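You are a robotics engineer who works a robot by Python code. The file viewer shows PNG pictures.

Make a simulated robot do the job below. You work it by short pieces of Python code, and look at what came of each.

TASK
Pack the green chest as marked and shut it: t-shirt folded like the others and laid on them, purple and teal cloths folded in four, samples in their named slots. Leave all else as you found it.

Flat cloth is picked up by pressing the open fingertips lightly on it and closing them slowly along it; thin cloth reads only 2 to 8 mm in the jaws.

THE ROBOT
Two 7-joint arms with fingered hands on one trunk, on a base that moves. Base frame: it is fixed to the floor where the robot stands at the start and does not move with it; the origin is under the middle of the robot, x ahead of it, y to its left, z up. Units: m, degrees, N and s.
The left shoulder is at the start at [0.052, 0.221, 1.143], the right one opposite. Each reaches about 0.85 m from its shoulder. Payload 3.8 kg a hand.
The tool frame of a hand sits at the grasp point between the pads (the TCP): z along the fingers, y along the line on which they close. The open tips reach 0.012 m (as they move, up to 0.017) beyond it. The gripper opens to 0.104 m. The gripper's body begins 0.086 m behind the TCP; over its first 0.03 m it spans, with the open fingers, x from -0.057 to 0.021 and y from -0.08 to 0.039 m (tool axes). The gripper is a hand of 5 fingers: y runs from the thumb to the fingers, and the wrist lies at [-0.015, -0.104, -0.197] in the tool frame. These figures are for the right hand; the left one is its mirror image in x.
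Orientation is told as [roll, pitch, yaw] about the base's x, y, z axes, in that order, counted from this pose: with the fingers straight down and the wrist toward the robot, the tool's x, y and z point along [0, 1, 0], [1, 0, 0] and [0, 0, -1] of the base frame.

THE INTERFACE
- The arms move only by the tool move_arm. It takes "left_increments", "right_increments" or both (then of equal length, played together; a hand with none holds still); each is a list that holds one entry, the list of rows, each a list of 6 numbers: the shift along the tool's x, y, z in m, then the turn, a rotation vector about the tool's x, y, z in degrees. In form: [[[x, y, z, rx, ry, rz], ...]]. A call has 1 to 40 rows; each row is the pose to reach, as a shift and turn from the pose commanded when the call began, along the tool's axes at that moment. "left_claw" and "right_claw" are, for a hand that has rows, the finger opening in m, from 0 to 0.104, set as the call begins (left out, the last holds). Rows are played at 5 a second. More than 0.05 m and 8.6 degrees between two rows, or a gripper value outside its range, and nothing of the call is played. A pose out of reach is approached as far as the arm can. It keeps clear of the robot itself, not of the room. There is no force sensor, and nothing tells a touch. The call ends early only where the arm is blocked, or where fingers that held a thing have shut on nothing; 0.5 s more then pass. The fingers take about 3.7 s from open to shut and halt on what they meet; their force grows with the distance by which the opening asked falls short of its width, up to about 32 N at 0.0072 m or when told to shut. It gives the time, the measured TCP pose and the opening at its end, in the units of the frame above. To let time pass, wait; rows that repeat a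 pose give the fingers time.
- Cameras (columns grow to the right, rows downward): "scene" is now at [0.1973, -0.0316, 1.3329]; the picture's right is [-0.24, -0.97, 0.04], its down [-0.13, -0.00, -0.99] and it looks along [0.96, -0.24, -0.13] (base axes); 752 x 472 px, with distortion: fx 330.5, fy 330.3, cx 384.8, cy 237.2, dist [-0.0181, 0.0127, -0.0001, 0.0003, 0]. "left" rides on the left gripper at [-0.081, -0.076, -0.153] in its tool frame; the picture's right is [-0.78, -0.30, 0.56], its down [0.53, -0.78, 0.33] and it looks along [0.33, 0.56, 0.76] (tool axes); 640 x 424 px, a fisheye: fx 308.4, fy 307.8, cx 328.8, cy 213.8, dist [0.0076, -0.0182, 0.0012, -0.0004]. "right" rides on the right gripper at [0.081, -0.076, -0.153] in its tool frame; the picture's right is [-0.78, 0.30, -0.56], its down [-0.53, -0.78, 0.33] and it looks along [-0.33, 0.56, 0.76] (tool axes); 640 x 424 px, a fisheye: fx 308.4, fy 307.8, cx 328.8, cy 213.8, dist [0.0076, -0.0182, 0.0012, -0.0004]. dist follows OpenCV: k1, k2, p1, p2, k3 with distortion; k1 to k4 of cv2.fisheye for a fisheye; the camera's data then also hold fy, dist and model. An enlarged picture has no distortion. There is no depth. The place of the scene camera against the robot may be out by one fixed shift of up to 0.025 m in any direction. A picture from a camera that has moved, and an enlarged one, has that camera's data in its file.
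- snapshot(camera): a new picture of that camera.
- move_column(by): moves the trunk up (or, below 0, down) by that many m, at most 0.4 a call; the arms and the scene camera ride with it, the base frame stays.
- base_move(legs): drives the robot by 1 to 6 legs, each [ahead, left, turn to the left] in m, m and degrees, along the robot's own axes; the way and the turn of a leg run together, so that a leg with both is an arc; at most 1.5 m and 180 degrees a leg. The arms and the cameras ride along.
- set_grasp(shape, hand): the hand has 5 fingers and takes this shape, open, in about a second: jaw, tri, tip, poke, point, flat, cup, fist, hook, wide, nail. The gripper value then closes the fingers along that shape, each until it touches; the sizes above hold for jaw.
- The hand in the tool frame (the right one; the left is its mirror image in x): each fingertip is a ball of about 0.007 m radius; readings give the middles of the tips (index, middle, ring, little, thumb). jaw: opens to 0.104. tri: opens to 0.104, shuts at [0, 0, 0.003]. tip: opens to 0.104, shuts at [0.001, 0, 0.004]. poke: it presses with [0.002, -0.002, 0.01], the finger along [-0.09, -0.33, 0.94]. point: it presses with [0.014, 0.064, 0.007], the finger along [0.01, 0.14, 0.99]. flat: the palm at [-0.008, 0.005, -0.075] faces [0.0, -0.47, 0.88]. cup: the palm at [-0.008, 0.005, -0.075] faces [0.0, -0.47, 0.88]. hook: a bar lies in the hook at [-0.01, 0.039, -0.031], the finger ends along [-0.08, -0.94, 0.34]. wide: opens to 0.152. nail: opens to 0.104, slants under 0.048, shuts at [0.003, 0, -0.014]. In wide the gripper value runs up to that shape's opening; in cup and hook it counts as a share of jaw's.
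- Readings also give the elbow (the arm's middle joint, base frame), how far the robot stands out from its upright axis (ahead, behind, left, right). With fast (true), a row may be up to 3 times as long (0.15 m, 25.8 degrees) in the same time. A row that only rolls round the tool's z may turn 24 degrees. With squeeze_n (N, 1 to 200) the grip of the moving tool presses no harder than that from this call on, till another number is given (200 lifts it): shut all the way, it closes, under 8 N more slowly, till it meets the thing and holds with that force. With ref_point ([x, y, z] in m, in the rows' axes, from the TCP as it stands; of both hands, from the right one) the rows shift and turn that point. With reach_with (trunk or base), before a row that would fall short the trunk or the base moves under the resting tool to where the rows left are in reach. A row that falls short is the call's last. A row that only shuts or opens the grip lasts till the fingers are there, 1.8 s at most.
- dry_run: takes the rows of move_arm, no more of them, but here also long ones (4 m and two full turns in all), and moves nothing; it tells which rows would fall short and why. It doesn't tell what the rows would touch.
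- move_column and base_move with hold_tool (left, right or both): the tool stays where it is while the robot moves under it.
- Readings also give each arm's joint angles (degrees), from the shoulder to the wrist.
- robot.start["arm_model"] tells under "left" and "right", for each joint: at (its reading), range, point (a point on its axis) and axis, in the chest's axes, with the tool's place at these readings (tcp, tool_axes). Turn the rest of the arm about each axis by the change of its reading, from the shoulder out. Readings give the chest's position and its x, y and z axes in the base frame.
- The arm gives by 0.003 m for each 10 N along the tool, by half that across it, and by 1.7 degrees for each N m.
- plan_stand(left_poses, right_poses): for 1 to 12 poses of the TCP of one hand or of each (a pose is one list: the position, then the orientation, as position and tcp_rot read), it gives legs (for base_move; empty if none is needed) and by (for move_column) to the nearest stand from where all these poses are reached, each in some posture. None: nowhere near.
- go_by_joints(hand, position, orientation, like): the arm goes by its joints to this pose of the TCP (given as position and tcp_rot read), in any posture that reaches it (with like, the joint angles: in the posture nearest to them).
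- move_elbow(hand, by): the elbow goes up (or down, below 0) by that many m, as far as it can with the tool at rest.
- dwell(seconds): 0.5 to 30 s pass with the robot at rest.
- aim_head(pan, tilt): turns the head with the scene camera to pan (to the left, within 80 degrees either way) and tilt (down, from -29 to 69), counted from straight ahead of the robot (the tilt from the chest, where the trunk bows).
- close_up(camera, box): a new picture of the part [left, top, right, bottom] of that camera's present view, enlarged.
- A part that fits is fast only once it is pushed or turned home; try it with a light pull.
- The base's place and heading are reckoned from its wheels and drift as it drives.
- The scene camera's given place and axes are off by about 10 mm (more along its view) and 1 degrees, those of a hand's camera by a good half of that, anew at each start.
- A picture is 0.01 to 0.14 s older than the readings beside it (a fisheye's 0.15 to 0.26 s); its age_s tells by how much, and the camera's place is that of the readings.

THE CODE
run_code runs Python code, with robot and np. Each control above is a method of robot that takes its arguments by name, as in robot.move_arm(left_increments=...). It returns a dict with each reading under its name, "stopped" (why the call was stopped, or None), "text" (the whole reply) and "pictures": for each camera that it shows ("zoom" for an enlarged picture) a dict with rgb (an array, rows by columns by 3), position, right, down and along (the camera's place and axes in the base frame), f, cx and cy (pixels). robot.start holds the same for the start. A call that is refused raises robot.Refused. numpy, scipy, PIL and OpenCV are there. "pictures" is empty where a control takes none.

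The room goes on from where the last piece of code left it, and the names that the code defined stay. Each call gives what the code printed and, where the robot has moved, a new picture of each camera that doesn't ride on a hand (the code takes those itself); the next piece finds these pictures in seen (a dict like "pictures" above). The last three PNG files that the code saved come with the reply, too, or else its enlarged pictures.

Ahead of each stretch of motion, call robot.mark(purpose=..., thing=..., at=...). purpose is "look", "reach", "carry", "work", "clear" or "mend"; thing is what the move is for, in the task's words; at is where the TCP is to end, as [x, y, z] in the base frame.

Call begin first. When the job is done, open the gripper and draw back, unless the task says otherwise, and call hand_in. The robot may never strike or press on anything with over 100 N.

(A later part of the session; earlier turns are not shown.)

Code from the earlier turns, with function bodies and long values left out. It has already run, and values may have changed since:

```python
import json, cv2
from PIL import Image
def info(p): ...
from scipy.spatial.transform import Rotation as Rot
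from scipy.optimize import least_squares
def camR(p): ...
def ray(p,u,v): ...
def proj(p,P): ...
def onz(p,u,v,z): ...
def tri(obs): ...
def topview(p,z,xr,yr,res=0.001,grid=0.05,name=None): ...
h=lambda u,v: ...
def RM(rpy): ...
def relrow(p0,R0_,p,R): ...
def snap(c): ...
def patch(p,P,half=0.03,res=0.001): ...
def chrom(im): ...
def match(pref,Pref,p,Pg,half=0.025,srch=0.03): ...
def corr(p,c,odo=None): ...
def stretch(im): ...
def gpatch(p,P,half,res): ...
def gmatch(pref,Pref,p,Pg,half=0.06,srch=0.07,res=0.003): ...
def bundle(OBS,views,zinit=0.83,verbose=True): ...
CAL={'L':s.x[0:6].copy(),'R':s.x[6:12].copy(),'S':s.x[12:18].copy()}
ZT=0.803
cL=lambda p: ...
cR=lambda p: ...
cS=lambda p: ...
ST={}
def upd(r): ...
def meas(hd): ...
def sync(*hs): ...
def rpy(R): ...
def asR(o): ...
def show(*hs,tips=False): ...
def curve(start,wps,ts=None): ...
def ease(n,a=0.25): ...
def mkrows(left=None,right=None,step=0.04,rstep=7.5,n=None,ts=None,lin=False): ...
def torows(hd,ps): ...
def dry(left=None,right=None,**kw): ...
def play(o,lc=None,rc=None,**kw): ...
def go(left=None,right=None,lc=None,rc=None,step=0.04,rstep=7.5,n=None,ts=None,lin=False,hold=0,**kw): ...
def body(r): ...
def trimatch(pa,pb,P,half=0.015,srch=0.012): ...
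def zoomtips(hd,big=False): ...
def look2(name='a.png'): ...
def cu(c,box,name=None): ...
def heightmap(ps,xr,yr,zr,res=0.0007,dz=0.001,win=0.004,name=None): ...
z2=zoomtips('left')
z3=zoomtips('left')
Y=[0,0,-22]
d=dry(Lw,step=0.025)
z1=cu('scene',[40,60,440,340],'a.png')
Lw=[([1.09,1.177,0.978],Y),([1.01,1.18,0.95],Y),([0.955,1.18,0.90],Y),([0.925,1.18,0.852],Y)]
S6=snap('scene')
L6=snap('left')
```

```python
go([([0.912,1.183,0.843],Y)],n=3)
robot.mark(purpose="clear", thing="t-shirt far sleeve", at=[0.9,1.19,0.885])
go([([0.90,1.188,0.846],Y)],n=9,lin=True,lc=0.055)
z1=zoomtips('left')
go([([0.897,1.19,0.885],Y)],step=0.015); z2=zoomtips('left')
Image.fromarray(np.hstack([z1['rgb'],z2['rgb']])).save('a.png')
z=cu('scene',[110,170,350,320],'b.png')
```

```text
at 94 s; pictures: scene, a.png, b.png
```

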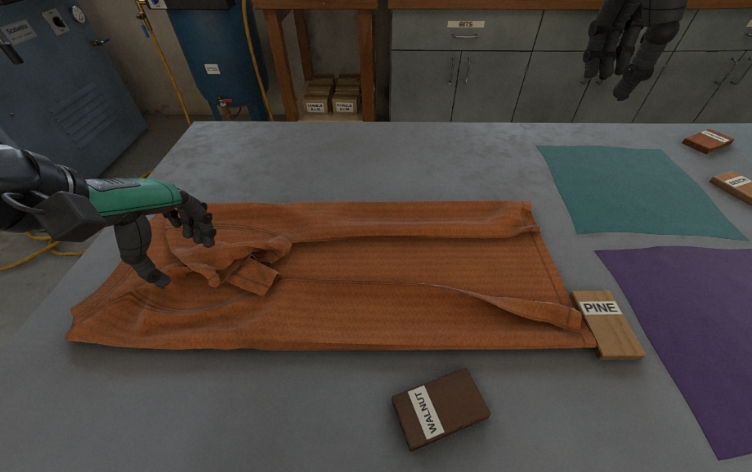

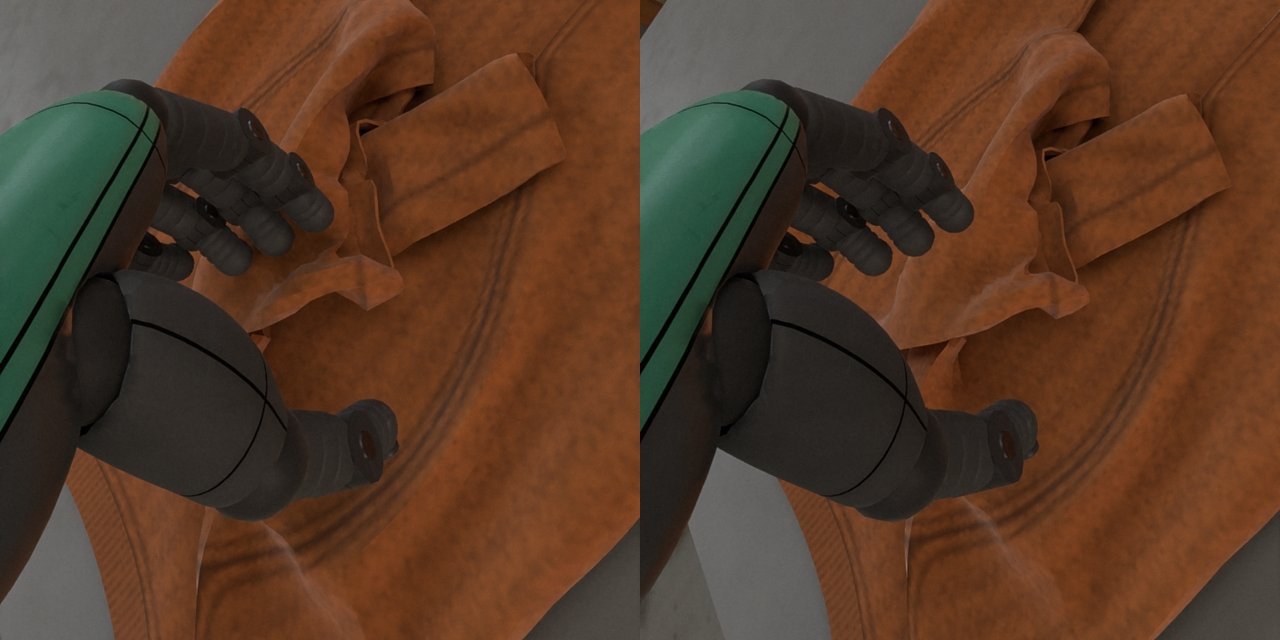

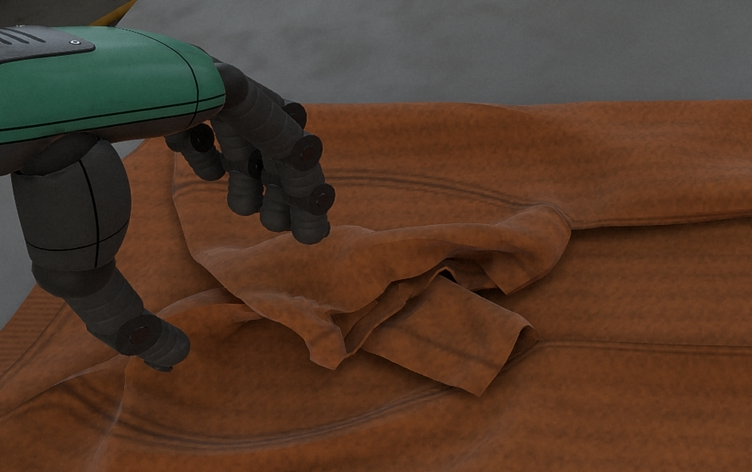

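```python
AM=robot.start['arm_model']
def _rot(a,t):
    K=np.array([[0,-a[2],a[1]],[a[2],0,-a[0]],[-a[1],a[0],0]]); return np.eye(3)+np.sin(t)*K+(1-np.cos(t))*K@K
def fk(hd,q):
    m=AM[hd]; R=np.eye(3); t=np.zeros(3); pts=[]; axs=[]
    for a,p,q0,qi in zip(m['axis'],m['point'],m['at'],q):
        a=np.array(a)/np.linalg.norm(a); p=np.array(p); pts.append(R@p+t); axs.append(R@a)
        Ri=_rot(a,np.radians(qi-q0)); t=R@(p-Ri@p)+t; R=R@Ri
    return R@np.array(m['tcp'])+t,R@np.array(m['tool_axes']).T,np.array(pts),np.array(axs)
def chest(base,col):  # col: height of the chest origin
    zz=[0.90,0.9435,1.015,1.118,1.148,1.21,1.39]; bow=np.interp(col,zz,[29.5,25.4,18.7,10.5,8.4,4,0]); cx=np.interp(col,zz,[0.11,0.092,0.06,0.0235,0.0126,-0.008,-0.03])
    Rz=_rot([0,0,1],np.radians(base[2])); return np.array([base[0],base[1],col])+Rz@[cx,0,0],Rz@_rot([0,1,0],np.radians(bow))
def chest_now(): return np.array(ST['chest position']),np.array(ST['chest axes']).T
def ik(hd,ch,p,R,q0,it=60,center=0.0):
    c,Rc=ch; p=Rc.T@(np.array(p)-c); R=Rc.T@asR(R); q=np.array(q0,float); rg=np.array(AM[hd]['range']); lo,hi=rg[:,0]+2,rg[:,1]-2
    for _ in range(it):
        P,Rr,pts,axs=fk(hd,q); e=np.r_[p-P,0.2*Rot.from_matrix(R@Rr.T).as_rotvec()]
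        J=np.vstack([np.cross(axs,P-pts).T,0.2*axs.T]); w=np.ones(7)
        for _2 in range(2):
            Jw=J*w; dq=w*(Jw.T@np.linalg.solve(Jw@Jw.T+2e-4*np.eye(6),e))
            w=np.where(((q>=hi)&(dq>0))|((q<=lo)&(dq<0)),0,w)
        if center:
            g=-center*((q-rg.mean(1))/(rg[:,1]-rg[:,0])*2)**5; dq+=(np.eye(7)-np.linalg.pinv(J)@J)@g
        dq*=min(1,0.3/max(1e-9,np.abs(dq).max())); q=np.clip(q+np.degrees(dq),lo,hi)
        if np.linalg.norm(e)<3e-4 and not center: break
    P,Rr,pts,axs=fk(hd,q); e=np.linalg.norm(np.r_[p-P,0.2*Rot.from_matrix(R@Rr.T).as_rotvec()])
    return q,e,(Rc@pts.T).T+c
for hd in('left','right'):
    P,R,_,_=fk(hd,ST[hd+'_joint angles']); c,Rc=chest_now(); print(hd,Rc@P+c-meas(hd)[0])
def test(hd,base,col,p,o,q0=None):
    q,e,pt=ik(hd,chest(base,col),p,o,q0 if q0 is not None else ST[hd+'_joint angles'],it=80,center=0.3)
    return f'{hd[0]} e={e*1000:.0f} q={np.round(q).astype(int).tolist()} elb={np.round(pt[3],2)}'
for col in (1.118,1.05):
 for base,y,z in [((0.43,0.80,0),0.70,0.82),((0.43,0.80,0),0.85,1.08),((0.43,1.06,0),1.11,1.10),((0.43,1.06,0),1.32,0.84),((0.43,1.06,0),1.03,0.83)]:
    print(col,base,y,z)
    for yw in (-90,): print('  ',yw,test('left',base,col,[1.065,y,z],[0,0,yw]))
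    for yw in (-90,90): print('  ',yw,test('right',base,col,[0.835,y,z],[0,0,yw]))
```

```text
left [-0.0006 -0.0004  0.0006]
right [-0.0006  0.0001 -0.0002]
1.118 (0.43, 0.8, 0) 0.7 0.82
   -90 l e=8 q=[86, -13, -54, 15, 84, -70, -71] elb=[0.77 0.93 1.06]
   -90 r e=0 q=[117, 16, -122, 109, -84, 97, -3] elb=[0.77 0.52 1.18]
   90 r e=149 q=[148, 34, -145, 129, -103, 2, -170] elb=[0.68 0.43 1.28]
1.118 (0.43, 0.8, 0) 0.85 1.08
   -90 l e=0 q=[109, 8, -61, 30, 102, -96, -61] elb=[0.78 1.03 1.17]
   -90 r e=3 q=[149, -10, -114, 76, -48, 113, -22] elb=[0.69 0.65 1.32]
   90 r e=71 q=[82, 18, -40, 106, -93, 98, -170] elb=[0.77 0.51 1.04]
1.118 (0.43, 1.06, 0) 1.11 1.1
   -90 l e=0 q=[112, 4, -59, 22, 100, -98, -64] elb=[0.78 1.28 1.18]
   -90 r e=5 q=[153, -11, -116, 74, -45, 113, -26] elb=[0.67 0.92 1.33]
   90 r e=68 q=[98, 24, -56, 103, -78, 86, -170] elb=[0.77 0.74 1.12]
1.118 (0.43, 1.06, 0) 1.32 0.84
   -90 l e=0 q=[83, 29, -56, 35, 98, -90, -89] elb=[0.75 1.4  1.05]
   -90 r e=142 q=[93, -21, -96, 52, -100, 113, -8] elb=[0.75 0.97 1.07]
   90 r e=35 q=[107, -4, -109, 86, -91, 35, -170] elb=[0.78 0.89 1.13]
1.118 (0.43, 1.06, 0) 1.03 0.83
   -90 l e=0 q=[83, 1, -60, 33, 90, -75, -67] elb=[0.78 1.26 1.04]
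   -90 r e=0 q=[117, 3, -119, 99, -77, 98, -2] elb=[0.78 0.85 1.18]
   90 r e=56 q=[132, 29, -145, 119, -156, -9, -115] elb=[0.73 0.71 1.23]
1.05 (0.43, 0.8, 0) 0.7 0.82
   -90 l e=0 q=[94, -3, -65, 39, 93, -74, -55] elb=[0.8  0.98 0.99]
   -90 r e=0 q=[134, 19, -119, 116, -75, 100, -3] elb=[0.77 0.51 1.16]
   90 r e=118 q=[106, 67, -93, 134, -88, 52, -170] elb=[0.66 0.32 1.04]
1.05 (0.43, 0.8, 0) 0.85 1.08
   -90 l e=0 q=[122, 7, -61, 28, 105, -101, -58] elb=[0.79 1.03 1.13]
   -90 r e=26 q=[164, -7, -112, 76, -43, 113, -26] elb=[0.68 0.64 1.28]
   90 r e=46 q=[105, 22, -48, 105, -78, 93, -170] elb=[0.8  0.49 1.05]
1.05 (0.43, 1.06, 0) 1.11 1.1
   -90 l e=1 q=[126, -2, -44, 11, 86, -106, -64] elb=[0.78 1.25 1.16]
   -90 r e=42 q=[164, -3, -108, 76, -46, 113, -24] elb=[0.68 0.88 1.28]
   90 r e=47 q=[100, 11, -36, 101, -85, 107, -169] elb=[0.81 0.8  1.03]
1.05 (0.43, 1.06, 0) 1.32 0.84
   -90 l e=0 q=[93, 40, -62, 53, 107, -92, -78] elb=[0.75 1.45 1.  ]
   -90 r e=151 q=[121, -21, -102, 52, -71, 107, -7] elb=[0.77 0.97 1.1 ]
   90 r e=48 q=[100, -4, -85, 84, -94, 57, -170] elb=[0.8  0.89 1.01]
1.05 (0.43, 1.06, 0) 1.03 0.83
   -90 l e=0 q=[92, 10, -64, 52, 94, -78, -54] elb=[0.8  1.31 0.98]
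   -90 r e=0 q=[134, 5, -116, 105, -68, 100, -2] elb=[0.78 0.84 1.16]
   90 r e=77 q=[102, 53, -87, 130, -93, 56, -170] elb=[0.71 0.62 1.03]
at 94 s; pictures: none, as the robot has not moved
```

```python
for col in (1.118,1.07):
  for ywl,ywr in ((-70,-65),):
    for base,y,z in [((0.41,0.78,0),0.70,0.815),((0.41,0.78,0),0.81,1.03),((0.41,1.25,0),1.24,1.0),((0.41,1.25,0),1.32,0.84),((0.41,1.08,0),1.03,0.83),((0.41,1.08,0),1.10,1.2)]:
        print(col,base,y,z,test('left',base,col,[1.065,y,z],[0,0,ywl]),test('right',base,col,[0.838,y,z],[0,0,ywr]))
z1=cu('scene',[470,185,660,375]); z2=cu('right',[100,220,300,424])
H,C=heightmap([cR(z2),cS(z1)],(0.78,1.12),(0.60,0.82),(0.795,0.845),res=0.0005,name='a.png')
Image.fromarray(z1['rgb']).save('b.png')
```

```text
1.118 (0.41, 0.78, 0) 0.7 0.815 l e=0 q=[83, -4, -63, 32, 82, -61, -45] elb=[0.75 0.96 1.03] r e=0 q=[117, 16, -122, 112, -99, 94, -21] elb=[0.75 0.5  1.18]
1.118 (0.41, 0.78, 0) 0.81 1.03 l e=0 q=[100, 15, -63, 49, 94, -81, -37] elb=[0.76 1.05 1.12] r e=0 q=[143, 0, -110, 92, -68, 104, -36] elb=[0.7  0.59 1.3 ]
1.118 (0.41, 1.25, 0) 1.24 1.0 l e=0 q=[98, 10, -63, 48, 91, -77, -35] elb=[0.77 1.5  1.11] r e=0 q=[140, 7, -112, 102, -72, 101, -33] elb=[0.7  1.02 1.29]
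1.118 (0.41, 1.25, 0) 1.32 0.84 l e=0 q=[78, 20, -57, 55, 84, -70, -47] elb=[0.74 1.55 1.02] r e=0 q=[115, -10, -115, 86, -87, 99, -23] elb=[0.75 1.11 1.17]
1.118 (0.41, 1.08, 0) 1.03 0.83 l e=0 q=[82, 3, -62, 42, 82, -63, -42] elb=[0.75 1.29 1.03] r e=0 q=[119, 10, -120, 109, -94, 94, -21] elb=[0.75 0.83 1.19]
1.118 (0.41, 1.08, 0) 1.1 1.2 l e=19 q=[120, 0, -50, 21, 86, -94, -42] elb=[0.74 1.28 1.23] r e=5 q=[161, -3, -112, 73, -57, 113, -58] elb=[0.62 0.9  1.36]
1.07 (0.41, 0.78, 0) 0.7 0.815 l e=0 q=[88, 3, -65, 48, 82, -64, -34] elb=[0.77 0.99 0.99] r e=0 q=[128, 17, -119, 117, -92, 96, -21] elb=[0.76 0.5  1.16]
1.07 (0.41, 0.78, 0) 0.81 1.03 l e=0 q=[109, 16, -63, 51, 97, -84, -33] elb=[0.78 1.05 1.1 ] r e=0 q=[151, 1, -106, 91, -65, 109, -38] elb=[0.7  0.58 1.27]
1.07 (0.41, 1.25, 0) 1.24 1.0 l e=0 q=[106, 12, -64, 51, 94, -80, -31] elb=[0.78 1.5  1.08] r e=0 q=[149, 8, -107, 101, -68, 106, -35] elb=[0.7  1.01 1.26]
1.07 (0.41, 1.25, 0) 1.32 0.84 l e=0 q=[85, 25, -59, 64, 87, -72, -39] elb=[0.75 1.57 0.98] r e=0 q=[128, -10, -112, 91, -80, 99, -23] elb=[0.75 1.1  1.16]
1.07 (0.41, 1.08, 0) 1.03 0.83 l e=0 q=[88, 9, -64, 54, 83, -67, -33] elb=[0.77 1.32 0.99] r e=0 q=[130, 12, -117, 113, -87, 96, -21] elb=[0.76 0.83 1.18]
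1.07 (0.41, 1.08, 0) 1.1 1.2 l e=27 q=[129, 0, -49, 21, 86, -97, -39] elb=[0.75 1.28 1.2 ] r e=38 q=[166, 3, -104, 74, -62, 113, -58] elb=[0.64 0.87 1.31]
at 94 s; pictures: a.png, b.png
```

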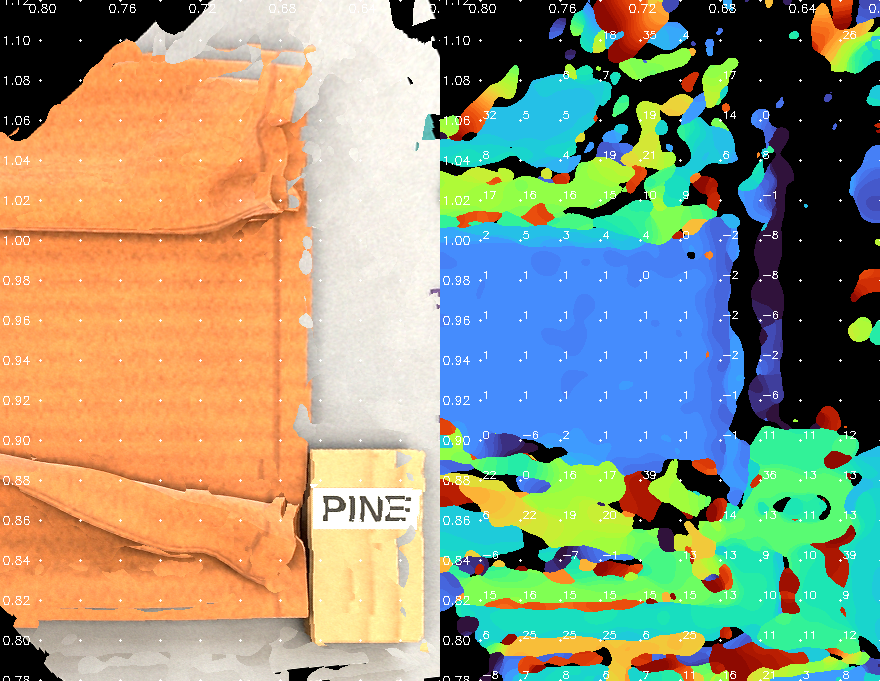

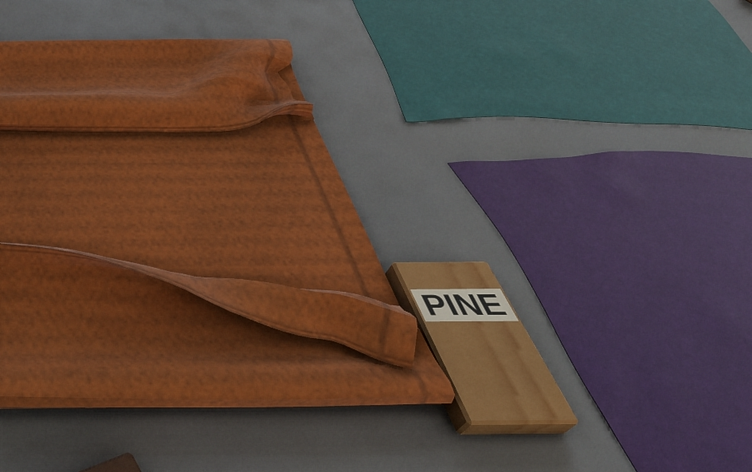

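```python
robot.mark(purpose="reach", thing="t-shirt hem", at=[1.06,0.701,0.82])
YL=[0,0,-74];YR=[0,0,-78]
dx,dy=0.025,0.16
Lw=[([0.94,1.13,0.93],[0,0,-35]),([1.06+dx,0.701+dy,0.91],YL)]; Rw=[([0.92,0.75,1.02],[0,0,-30]),([0.835+dx,0.71+dy,0.91],YR)]
d=dry(Lw,Rw,ts=[0.3,1]); print(d)
print(dry(Lw+[([1.06+dx,0.701+dy,0.815],YL)],Rw+[([0.835+dx,0.71+dy,0.815],YR)],ts=[0.25,0.8,1]))
```

```text
(17, ['every row is in reach'])
(23, ['every row is in reach'])
at 94 s; pictures: scene
```

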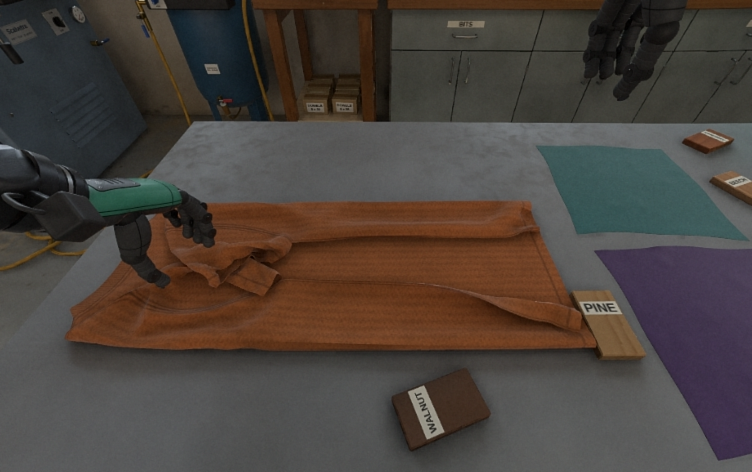

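```python
go(Lw,Rw,ts=[0.3,1],lc=0.042,rc=0.042); show()
body(robot.base_move(legs=[[-dx,-dy,0]])); show()
L7=snap('left');R7=snap('right');S7=snap('scene')
a=topview(cL(L7),ZT+0.008,(0.76,1.16),(0.56,0.96),res=0.0007,grid=0.02*2.5);b=topview(cR(R7),ZT+0.008,(0.76,1.16),(0.56,0.96),res=0.0007)
Image.fromarray(np.hstack([a,b])).save('b.png')
```

```text
left [1.0843 0.8605 0.9106] [  0.1   0.1 -74.1] w 0.0416 err mm [-0.7 -0.5  0.6] J [85.6, -0.2, -53.9, 44.6, 76.0, -73.4, -39.4] elb [0.7919, 1.134, 1.0541]
right [0.8588 0.8701 0.9121] [  0.2   0.1 -78.1] w 0.0421 err mm [-1.2  0.1  2.1] J [122.1, 17.0, -109.9, 110.3, -83.7, 106.8, -14.6] elb [0.777, 0.658, 1.2081]
base [0.4188, 0.7772, -0.1] chest [0.4427, 0.7791, 1.1186] bow 10.5 travel [-0.193, 0.263] out [0.71, 0.38, 0.34, 0.35]
left [1.0604 0.7031 0.9107] [  0.   -0.3 -74. ] w 0.0416 err mm [0. 0. 0.] J [85.5, -0.1, -53.7, 44.7, 76.0, -73.4, -39.4] elb [0.767, 0.9749, 1.0541]
right [0.8347 0.7123 0.9123] [  0.   -0.2 -77.9] w 0.0421 err mm [0. 0. 0.] J [122.1, 16.9, -109.9, 110.1, -83.6, 107.0, -14.7] elb [0.7529, 0.4992, 1.2079]
at 99 s; pictures: scene, b.png
```

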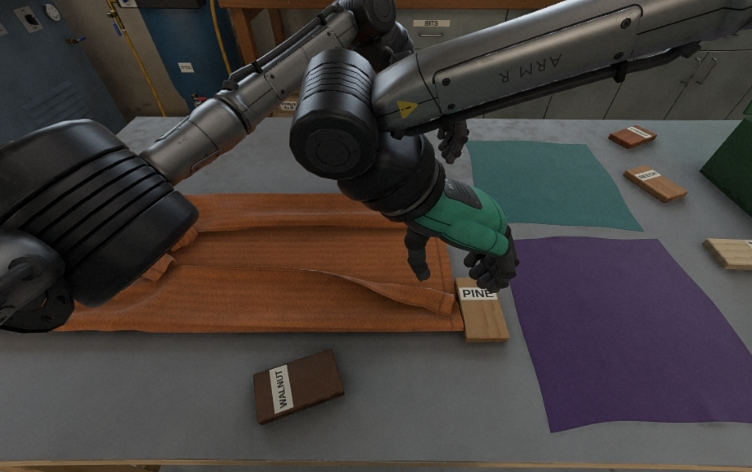

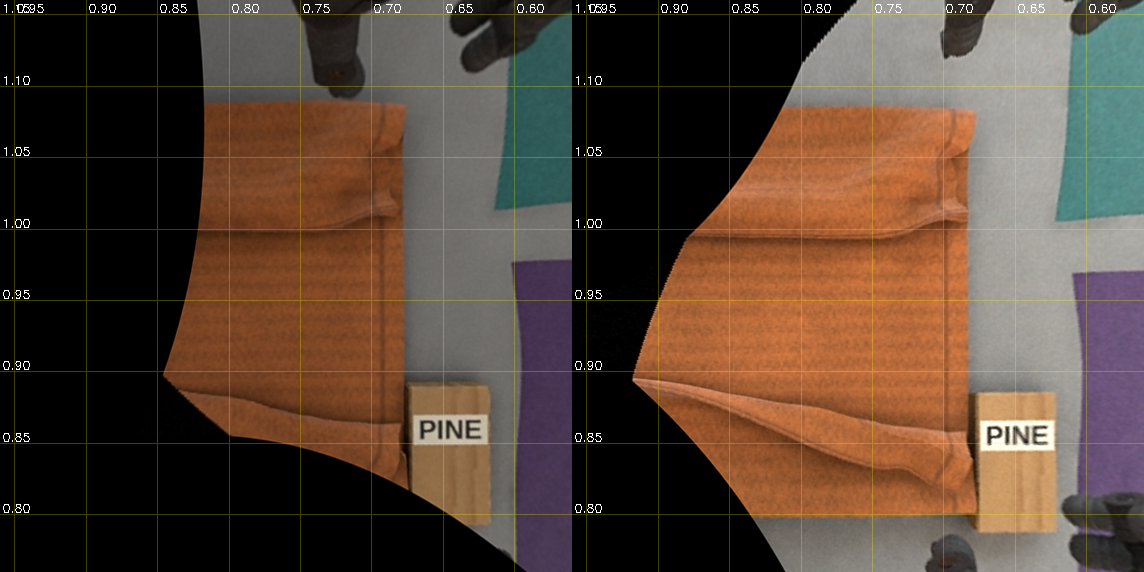

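```python
def tipsw(hd):
    p,R=meas(hd); return np.array(ST[hd+'_fingertips'])@R.T+p
def overlay(z,pts,rad=0.007,col=(0,255,255)):
    im=np.ascontiguousarray(z['rgb']).copy()
    for P in pts:
        uv=proj(z,P); c=(np.array(P)-np.array(z['position']))@camR(z)
        if rad:
            d=np.array(P)-np.array(z['position']); d/=np.linalg.norm(d); e1=np.cross(d,[0.3,0.5,0.8]); e1/=np.linalg.norm(e1); e2=np.cross(d,e1)
            ring=proj(z,np.array([P+rad*(np.cos(t)*e1+np.sin(t)*e2) for t in np.linspace(0,2*np.pi,30)]))
            cv2.polylines(im,[np.round(ring*8).astype(np.int32)],True,col,1,cv2.LINE_AA,3)
        else: cv2.circle(im,(int(round(uv[0])),int(round(uv[1]))),2,col,-1)
    return im
zl_=cu('left',[255,200,395,350]); zr_=cu('right',[262,200,402,350])
a=cL(zl_); a['rgb']=overlay(zl_,tipsw('left'),col=(255,0,0)); b=cR(zr_); b['rgb']=overlay(zr_,tipsw('right'),col=(255,0,0))
Image.fromarray(np.hstack([overlay(a,tipsw('left')),overlay(b,tipsw('right'))])).save('a.png')
```

```text
at 99 s; pictures: a.png
```

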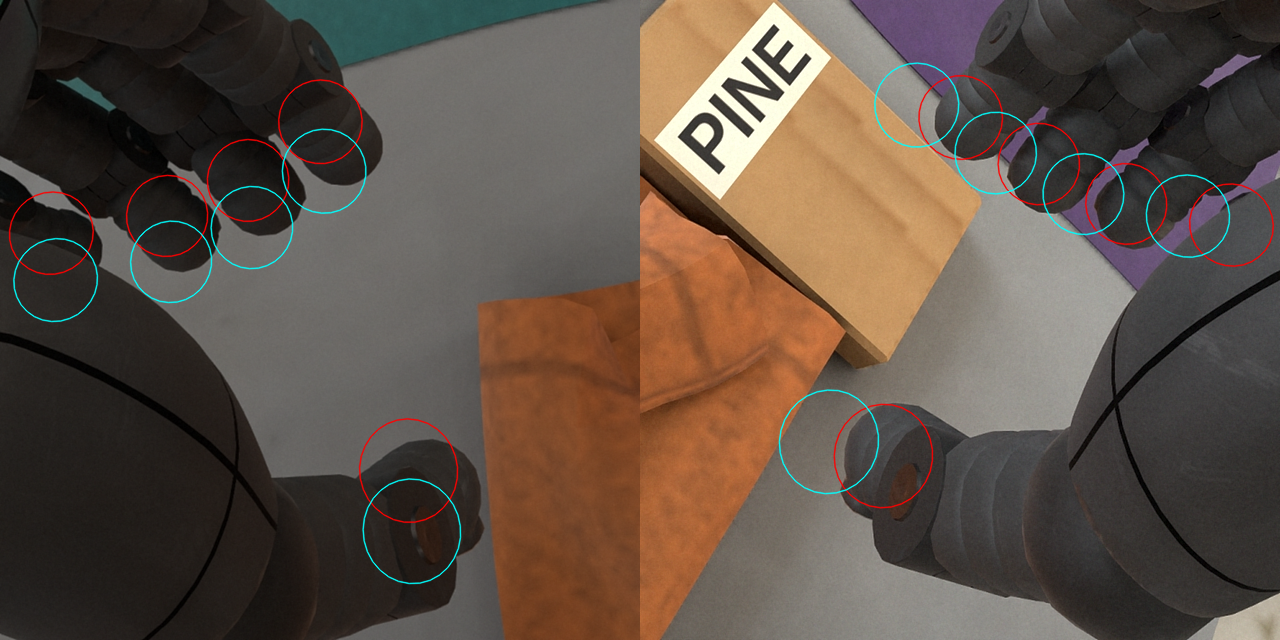

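```python
HCAL={}
for hd,k,z,obs in (('left','L',zl_,[(341,143),(263,194),(180,231),None,(428,490)]),('right','R',zr_,[(334,121),(409,171),(497,207),None,(257,455)])):
    T=tipsw(hd); idx=[0,1,2,4]
    def res(x):
        c=CAL[k].copy(); c[:2]=x
        return (proj(corr(z,c),T[idx])-np.array([obs[i] for i in idx])).ravel()
    s_=least_squares(res,CAL[k][:2],x_scale=0.001); c=CAL[k].copy(); c[:2]=s_.x; HCAL[hd]=c; print(hd,c,np.round(s_.fun,1))
hL=lambda p:corr(p,HCAL['left']); hR=lambda p:corr(p,HCAL['right'])
hc=lambda hd,p:corr(p,HCAL[hd])
a=topview(hL(L7),ZT+0.008,(0.76,1.16),(0.56,0.96),res=0.0007);b=topview(hR(R7),ZT+0.008,(0.76,1.16),(0.56,0.96),res=0.0007)
Image.fromarray(np.hstack([a,b])).save('b.png')
```

```text
left [-0.002  -0.0083  0.001  -0.0269 -0.0043  0.0002] [-3.9 -4.5  1.5  1.7  3.7 -0.6 -1.   3. ]
right [-0.0034 -0.0001  0.0006  0.0013  0.0053 -0.0109] [-0.5 -1.3  1.6 -3.8  0.4  1.  -1.1  3.4]
at 99 s; pictures: b.png
```

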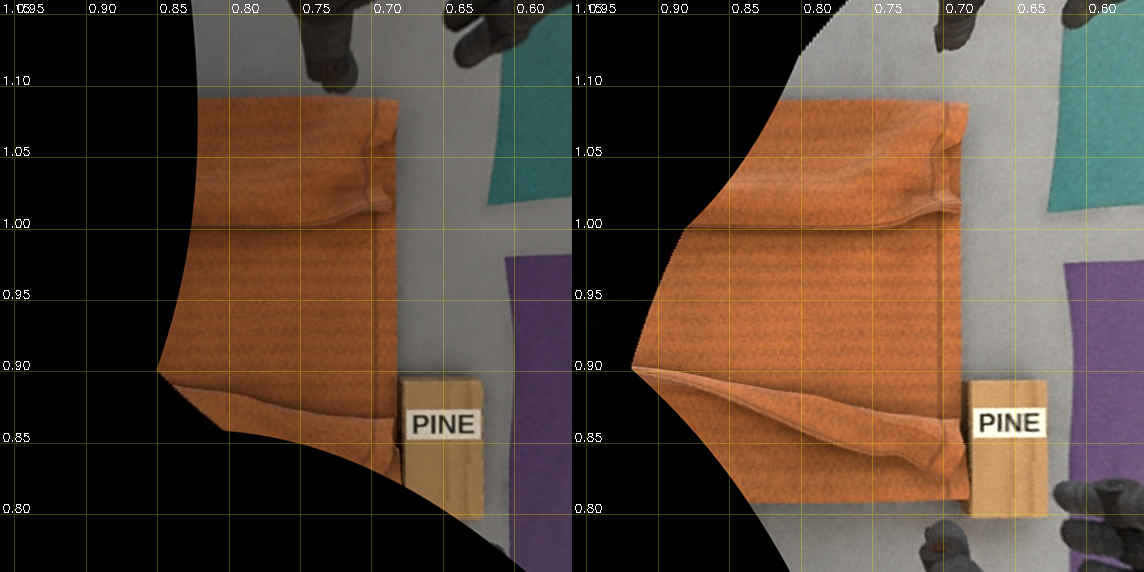

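```python
go([([1.06,0.717,0.85],YL),([1.06,0.717,0.819],YL)],[([0.836,0.726,0.85],YR),([0.836,0.726,0.82],YR)],step=0.015,hold=1); show(tips=True); look2()
```

```text
left [1.0598 0.7141 0.8215] [  0.2   0.1 -74. ] w 0.0416 err mm [-0.2 -2.9  2.5] J [77.5, 0.4, -54.2, 42.2, 74.1, -66.9, -45.8] elb [0.756, 0.9759, 1.015]
   tips [[-0.0052, 0.0287, 0.0035], [0.0118, 0.0273, 0.004], [0.0272, 0.028, 0.0002], [0.0426, 0.0301, -0.0121], [0.0006, -0.0291, 0.004]]
right [0.8356 0.7237 0.821 ] [  0.1  -0.1 -78.1] w 0.0423 err mm [-0.4 -2.3  1. ] J [113.8, 10.0, -117.9, 104.8, -90.1, 98.8, -10.8] elb [0.7689, 0.531, 1.1672]
   tips [[0.0058, 0.0275, 0.0038], [-0.0112, 0.0284, 0.0037], [-0.028, 0.0289, -0.0004], [-0.0422, 0.0297, -0.0117], [-0.0001, -0.0288, 0.0026]]
at 102 s; pictures: scene, a.png
```

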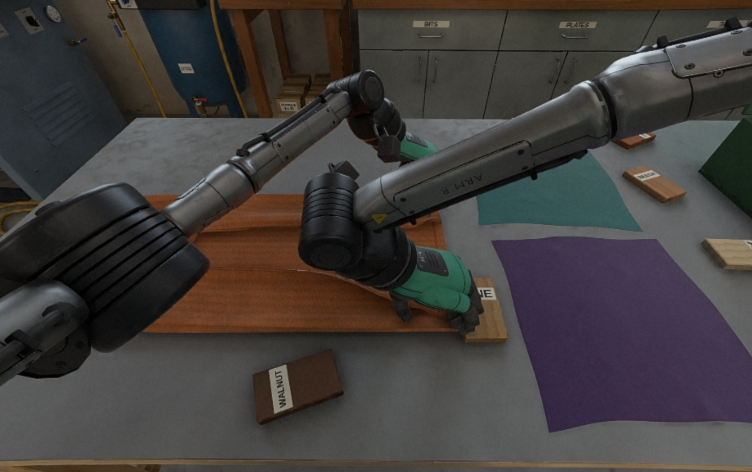

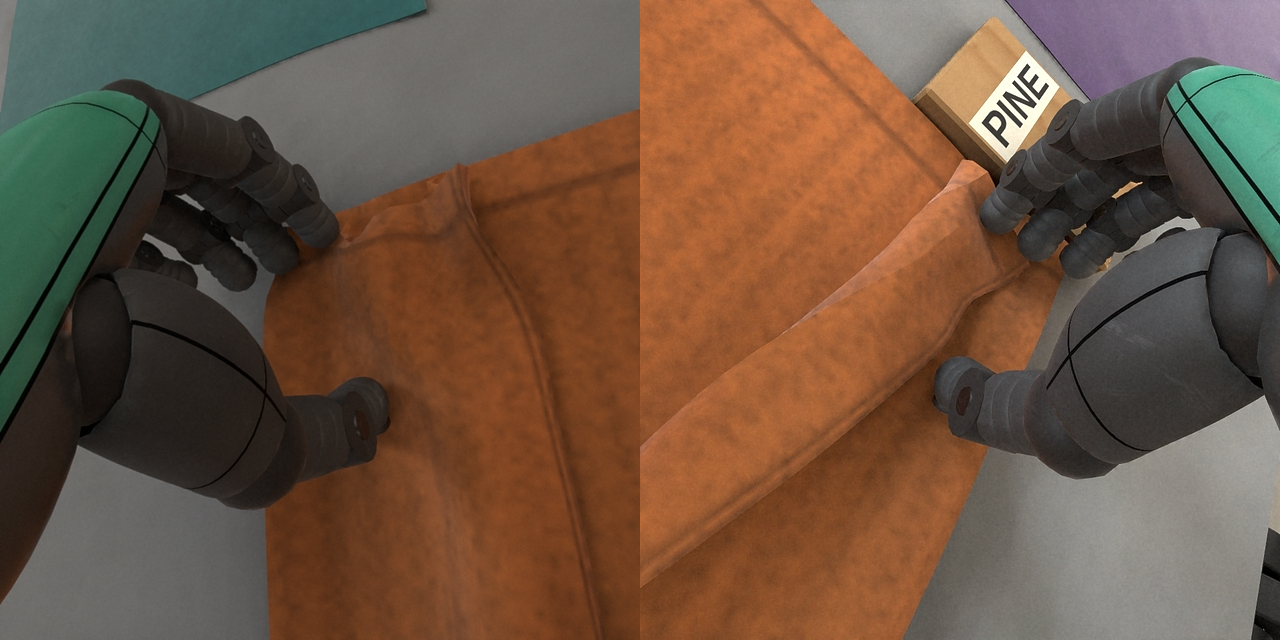

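```python
go([([1.06,0.719,0.815],YL)],[([0.836,0.728,0.816],YR)],n=2); show(tips=True)
go([([1.055,0.737,0.8145],YL)],[([0.832,0.747,0.8155],YR)],n=8,lin=True,lc=0,rc=0,hold=2,squeeze_n=14); show(tips=True); look2('a.png')
robot.mark(purpose="work", thing="t-shirt hem", at=[1.06,1.32,0.85])
go([([1.058,0.742,0.865],YL)],[([0.833,0.752,0.865],YR)],step=0.015); show(tips=True); look2('b.png')
z=cu('scene',[300,200,560,370],'c.png')
```

```text
left [1.0594 0.7145 0.8204] [  0.3  -0.3 -74. ] w 0.0432 err mm [-0.6 -4.5  5.4] J [77.1, 0.7, -54.0, 42.5, 74.3, -66.6, -46.2] elb [0.7561, 0.9779, 1.0129]
   tips [[-0.0052, 0.0287, 0.0035], [0.0107, 0.0287, 0.0038], [0.0272, 0.028, 0.0002], [0.0426, 0.0301, -0.0121], [0.0, -0.028, 0.0022]]
right [0.835  0.7248 0.8192] [  0.2  -0.4 -78.1] w 0.0437 err mm [-1.  -3.2  3.2] J [113.4, 9.5, -118.0, 104.3, -90.2, 98.9, -10.6] elb [0.7701, 0.5331, 1.1652]
   tips [[0.0062, 0.0283, 0.0032], [-0.0102, 0.0278, 0.0035], [-0.028, 0.0289, -0.0004], [-0.0422, 0.0297, -0.0117], [-0.0001, -0.0288, 0.0026]]
left [1.0541 0.7326 0.8205] [  0.3  -0.1 -74. ] w 0.0 err mm [-0.9 -4.4  6. ] J [75.2, 4.8, -53.7, 48.6, 74.0, -67.9, -44.6] elb [0.7531, 0.999, 1.0041]
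   tips [[-0.0055, 0.0099, 0.003], [0.0111, 0.0081, 0.0051], [0.0279, 0.003, 0.0011], [0.0431, 0.0042, -0.0121], [0.0004, -0.0089, 0.0033]]
right [0.8306 0.7446 0.8192] [  0.1  -0.3 -78. ] w 0.0007 err mm [-1.4 -2.4  3.7] J [112.5, 6.3, -116.7, 102.0, -89.1, 99.7, -9.8] elb [0.7711, 0.5501, 1.1611]
   tips [[0.0069, 0.0127, 0.0027], [-0.0116, 0.0038, 0.0055], [-0.028, 0.0019, 0.0008], [-0.0433, 0.0036, -0.0109], [0.0007, -0.0081, 0.0026]]
left [1.058  0.7406 0.8642] [  0.2   0.3 -74. ] w 0.0 err mm [ 0.  -1.4 -0.8] J [78.6, 5.9, -52.2, 50.9, 74.2, -72.6, -42.0] elb [0.759, 1.0049, 1.0199]
   tips [[-0.0055, 0.0099, 0.003], [0.0111, 0.0081, 0.0051], [0.0279, 0.003, 0.0011], [0.0431, 0.0042, -0.0121], [0.0004, -0.0089, 0.0033]]
right [0.8321 0.7504 0.8649] [  0.   -0.1 -78. ] w 0.0 err mm [-0.9 -1.6 -0.1] J [116.7, 7.6, -112.5, 103.1, -85.2, 103.6, -11.4] elb [0.7659, 0.545, 1.1841]
   tips [[0.0064, 0.0129, 0.0043], [-0.0118, 0.0003, 0.0039], [-0.0282, 0.001, 0.0006], [-0.043, 0.0029, -0.0124], [0.0015, -0.0032, 0.0013]]
at 108 s; pictures: scene, a.png, b.png, c.png
```

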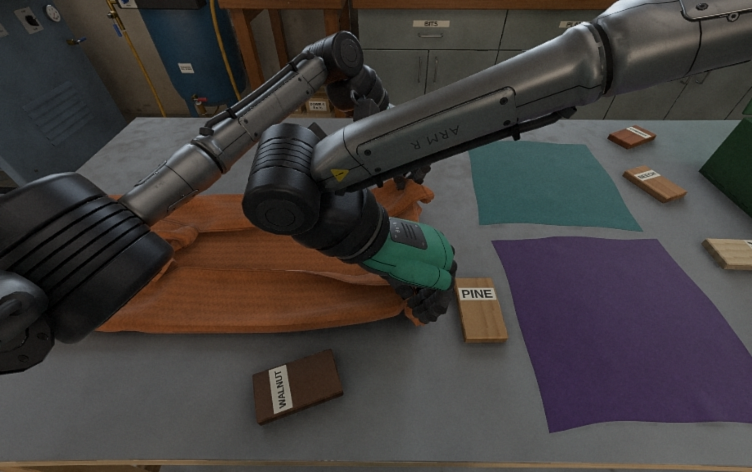

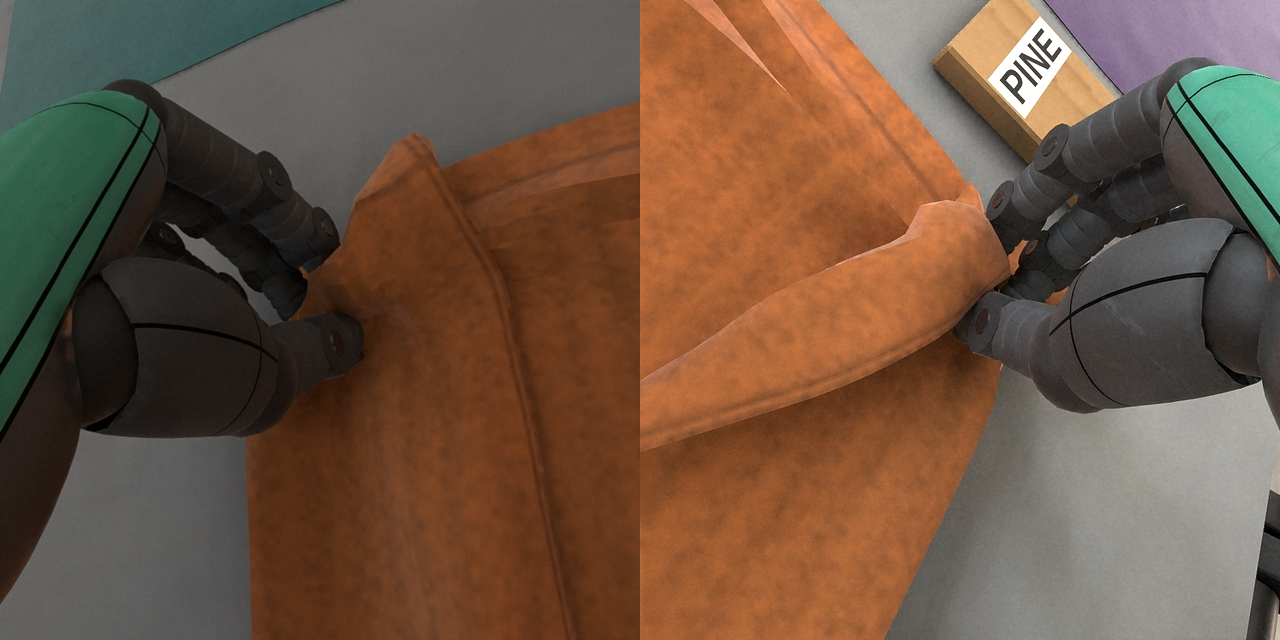

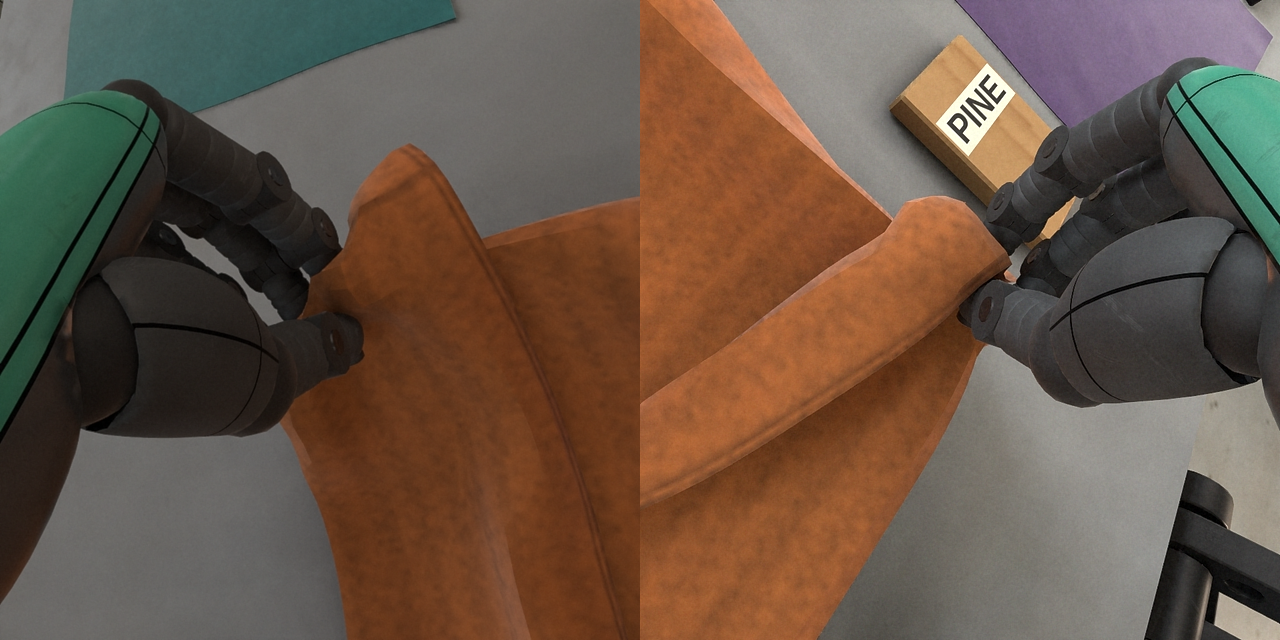

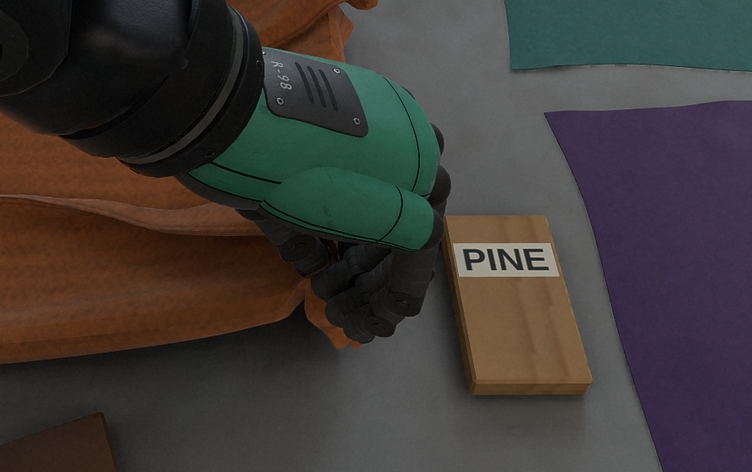

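```python
sync()
YL=[0,0,-72];YR=[0,0,-66]
Lw=[([1.06,0.765,0.935],YL),([1.061,0.808,0.995],YL)]; Rw=[([0.833,0.775,0.93],[0,0,-72]),([0.833,0.817,0.99],YR)]
d=dry(Lw,Rw,step=0.025); print(d)
go(Lw,Rw,step=0.025); show()
look2('a.png')
body(robot.base_move(legs=[[0,0.41,0]])); show()
upd(robot.aim_head(pan=0,tilt=42))
L7=snap('left');R7=snap('right');S7=snap('scene')
Image.fromarray(np.hstack([L7['rgb'],R7['rgb']])).save('b.png')
topview(cS(S7),ZT+0.008,(0.7,1.2),(0.85,1.5),res=0.0008,name='c.png')
```

```text
(8, ['every row is in reach'])
left [1.0605 0.808  0.995 ] [  0.1   0.  -71.9] w 0.0 err mm [-0.5  0.   0. ] J [89.0, 14.2, -48.3, 57.0, 80.2, -84.9, -36.9] elb [0.767, 1.048, 1.073]
right [0.8322 0.8167 0.9908] [  0.1   0.4 -66.1] w 0.0 err mm [-0.8 -0.3  0.8] J [135.1, -1.0, -106.8, 95.0, -72.5, 105.2, -28.1] elb [0.7272, 0.5891, 1.27]
base [0.413, 1.1854, 0.6] chest [0.4383, 1.1874, 1.1182] bow 10.5 travel [-0.192, 0.264] out [0.71, 0.38, 0.35, 0.31]
left [1.0563 1.222  0.9953] [  0.   -0.2 -71.8] w 0.0 err mm [0. 0. 0.] J [88.9, 14.2, -48.2, 56.9, 80.3, -84.9, -37.0] elb [0.7621, 1.4632, 1.0731]
right [0.8282 1.2293 0.9901] [  0.    0.3 -65.9] w 0.0 err mm [0. 0. 0.] J [135.1, -1.0, -106.9, 94.9, -72.5, 105.4, -28.2] elb [0.723, 1.0039, 1.2692]
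at 115 s; pictures: scene, a.png, b.png, c.png
```

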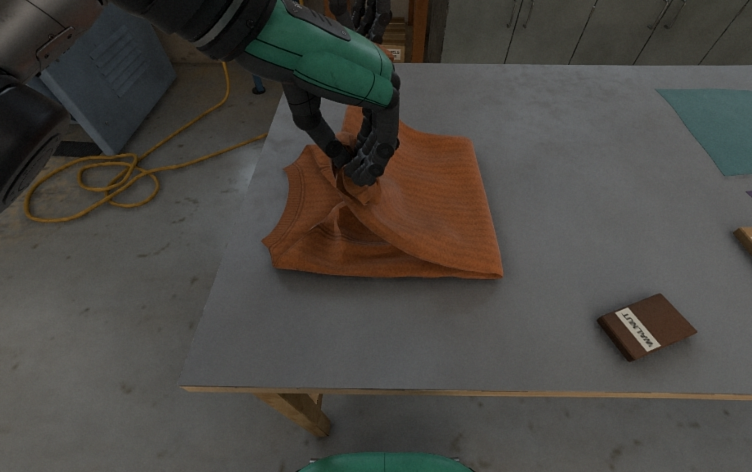

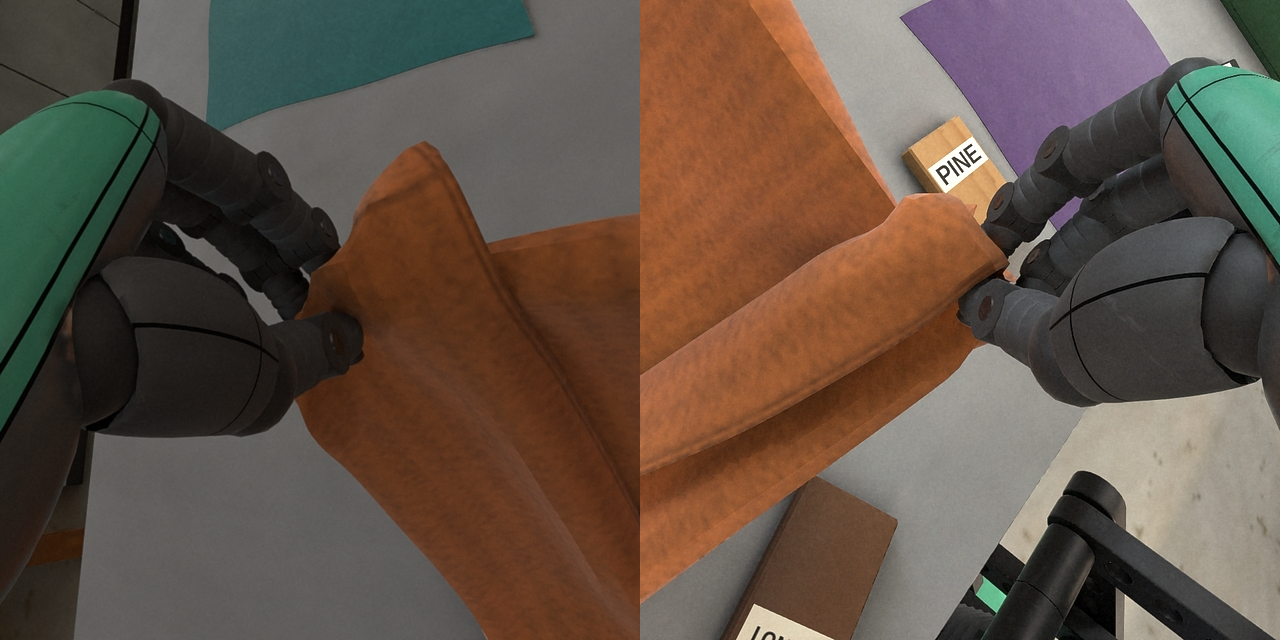

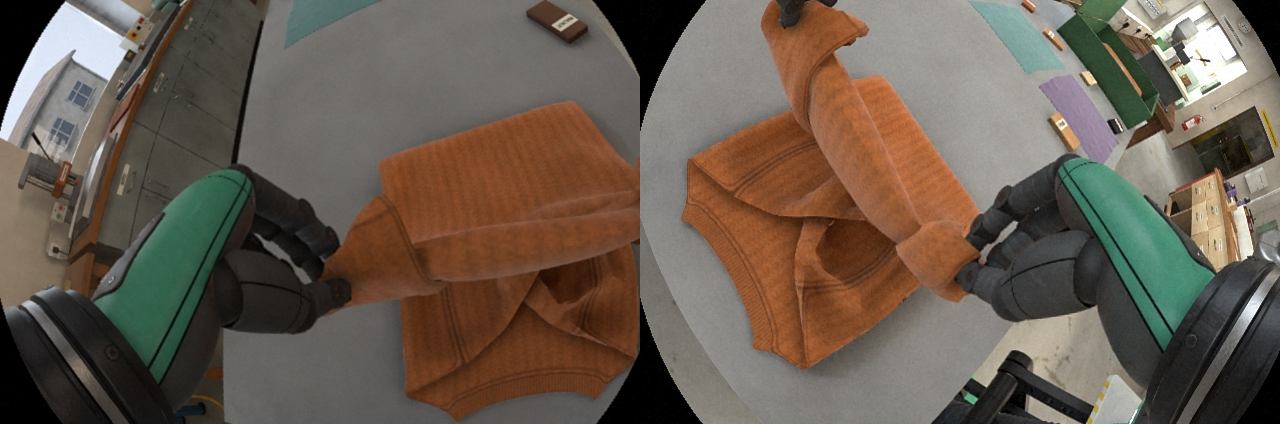

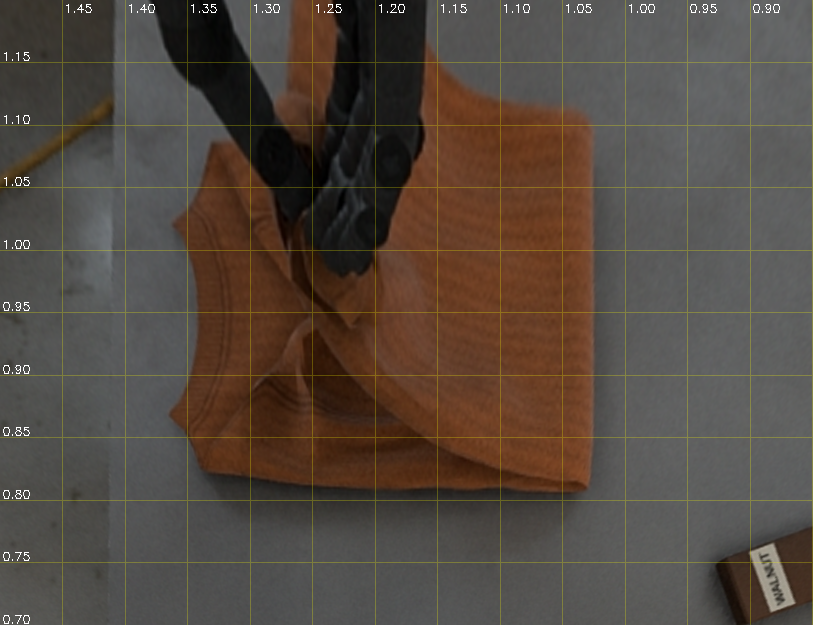

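```python
Lw=[([1.057,1.16,1.035],[0,0,-62]),([1.057,1.075,1.055],[0,0,-52])]; Rw=[([0.829,1.167,1.03],YR),([0.829,1.082,1.05],YR)]
d=dry(Lw,Rw,step=0.025); print(d)
if d[1]==['every row is in reach']:
    go(Lw,Rw,step=0.025); show()
    S7=snap('scene'); topview(cS(S7),ZT+0.008,(0.7,1.2),(0.85,1.5),res=0.0008,name='c.png')
```

```text
(8, ['every row is in reach'])
left [1.0569 1.0762 1.0552] [  0.2   0.  -51.9] w 0.0 err mm [-0.1  1.2  0.2] J [103.3, -5.0, -59.8, 43.0, 73.6, -75.3, -7.4] elb [0.7628, 1.362, 1.1399]
right [0.8291 1.083  1.0512] [  0.1   0.  -65.8] w 0.0 err mm [0.1 1.  1.2] J [151.5, 25.4, -114.9, 115.5, -71.2, 103.2, -39.6] elb [0.663, 0.8691, 1.317]
at 118 s; pictures: scene, c.png
```

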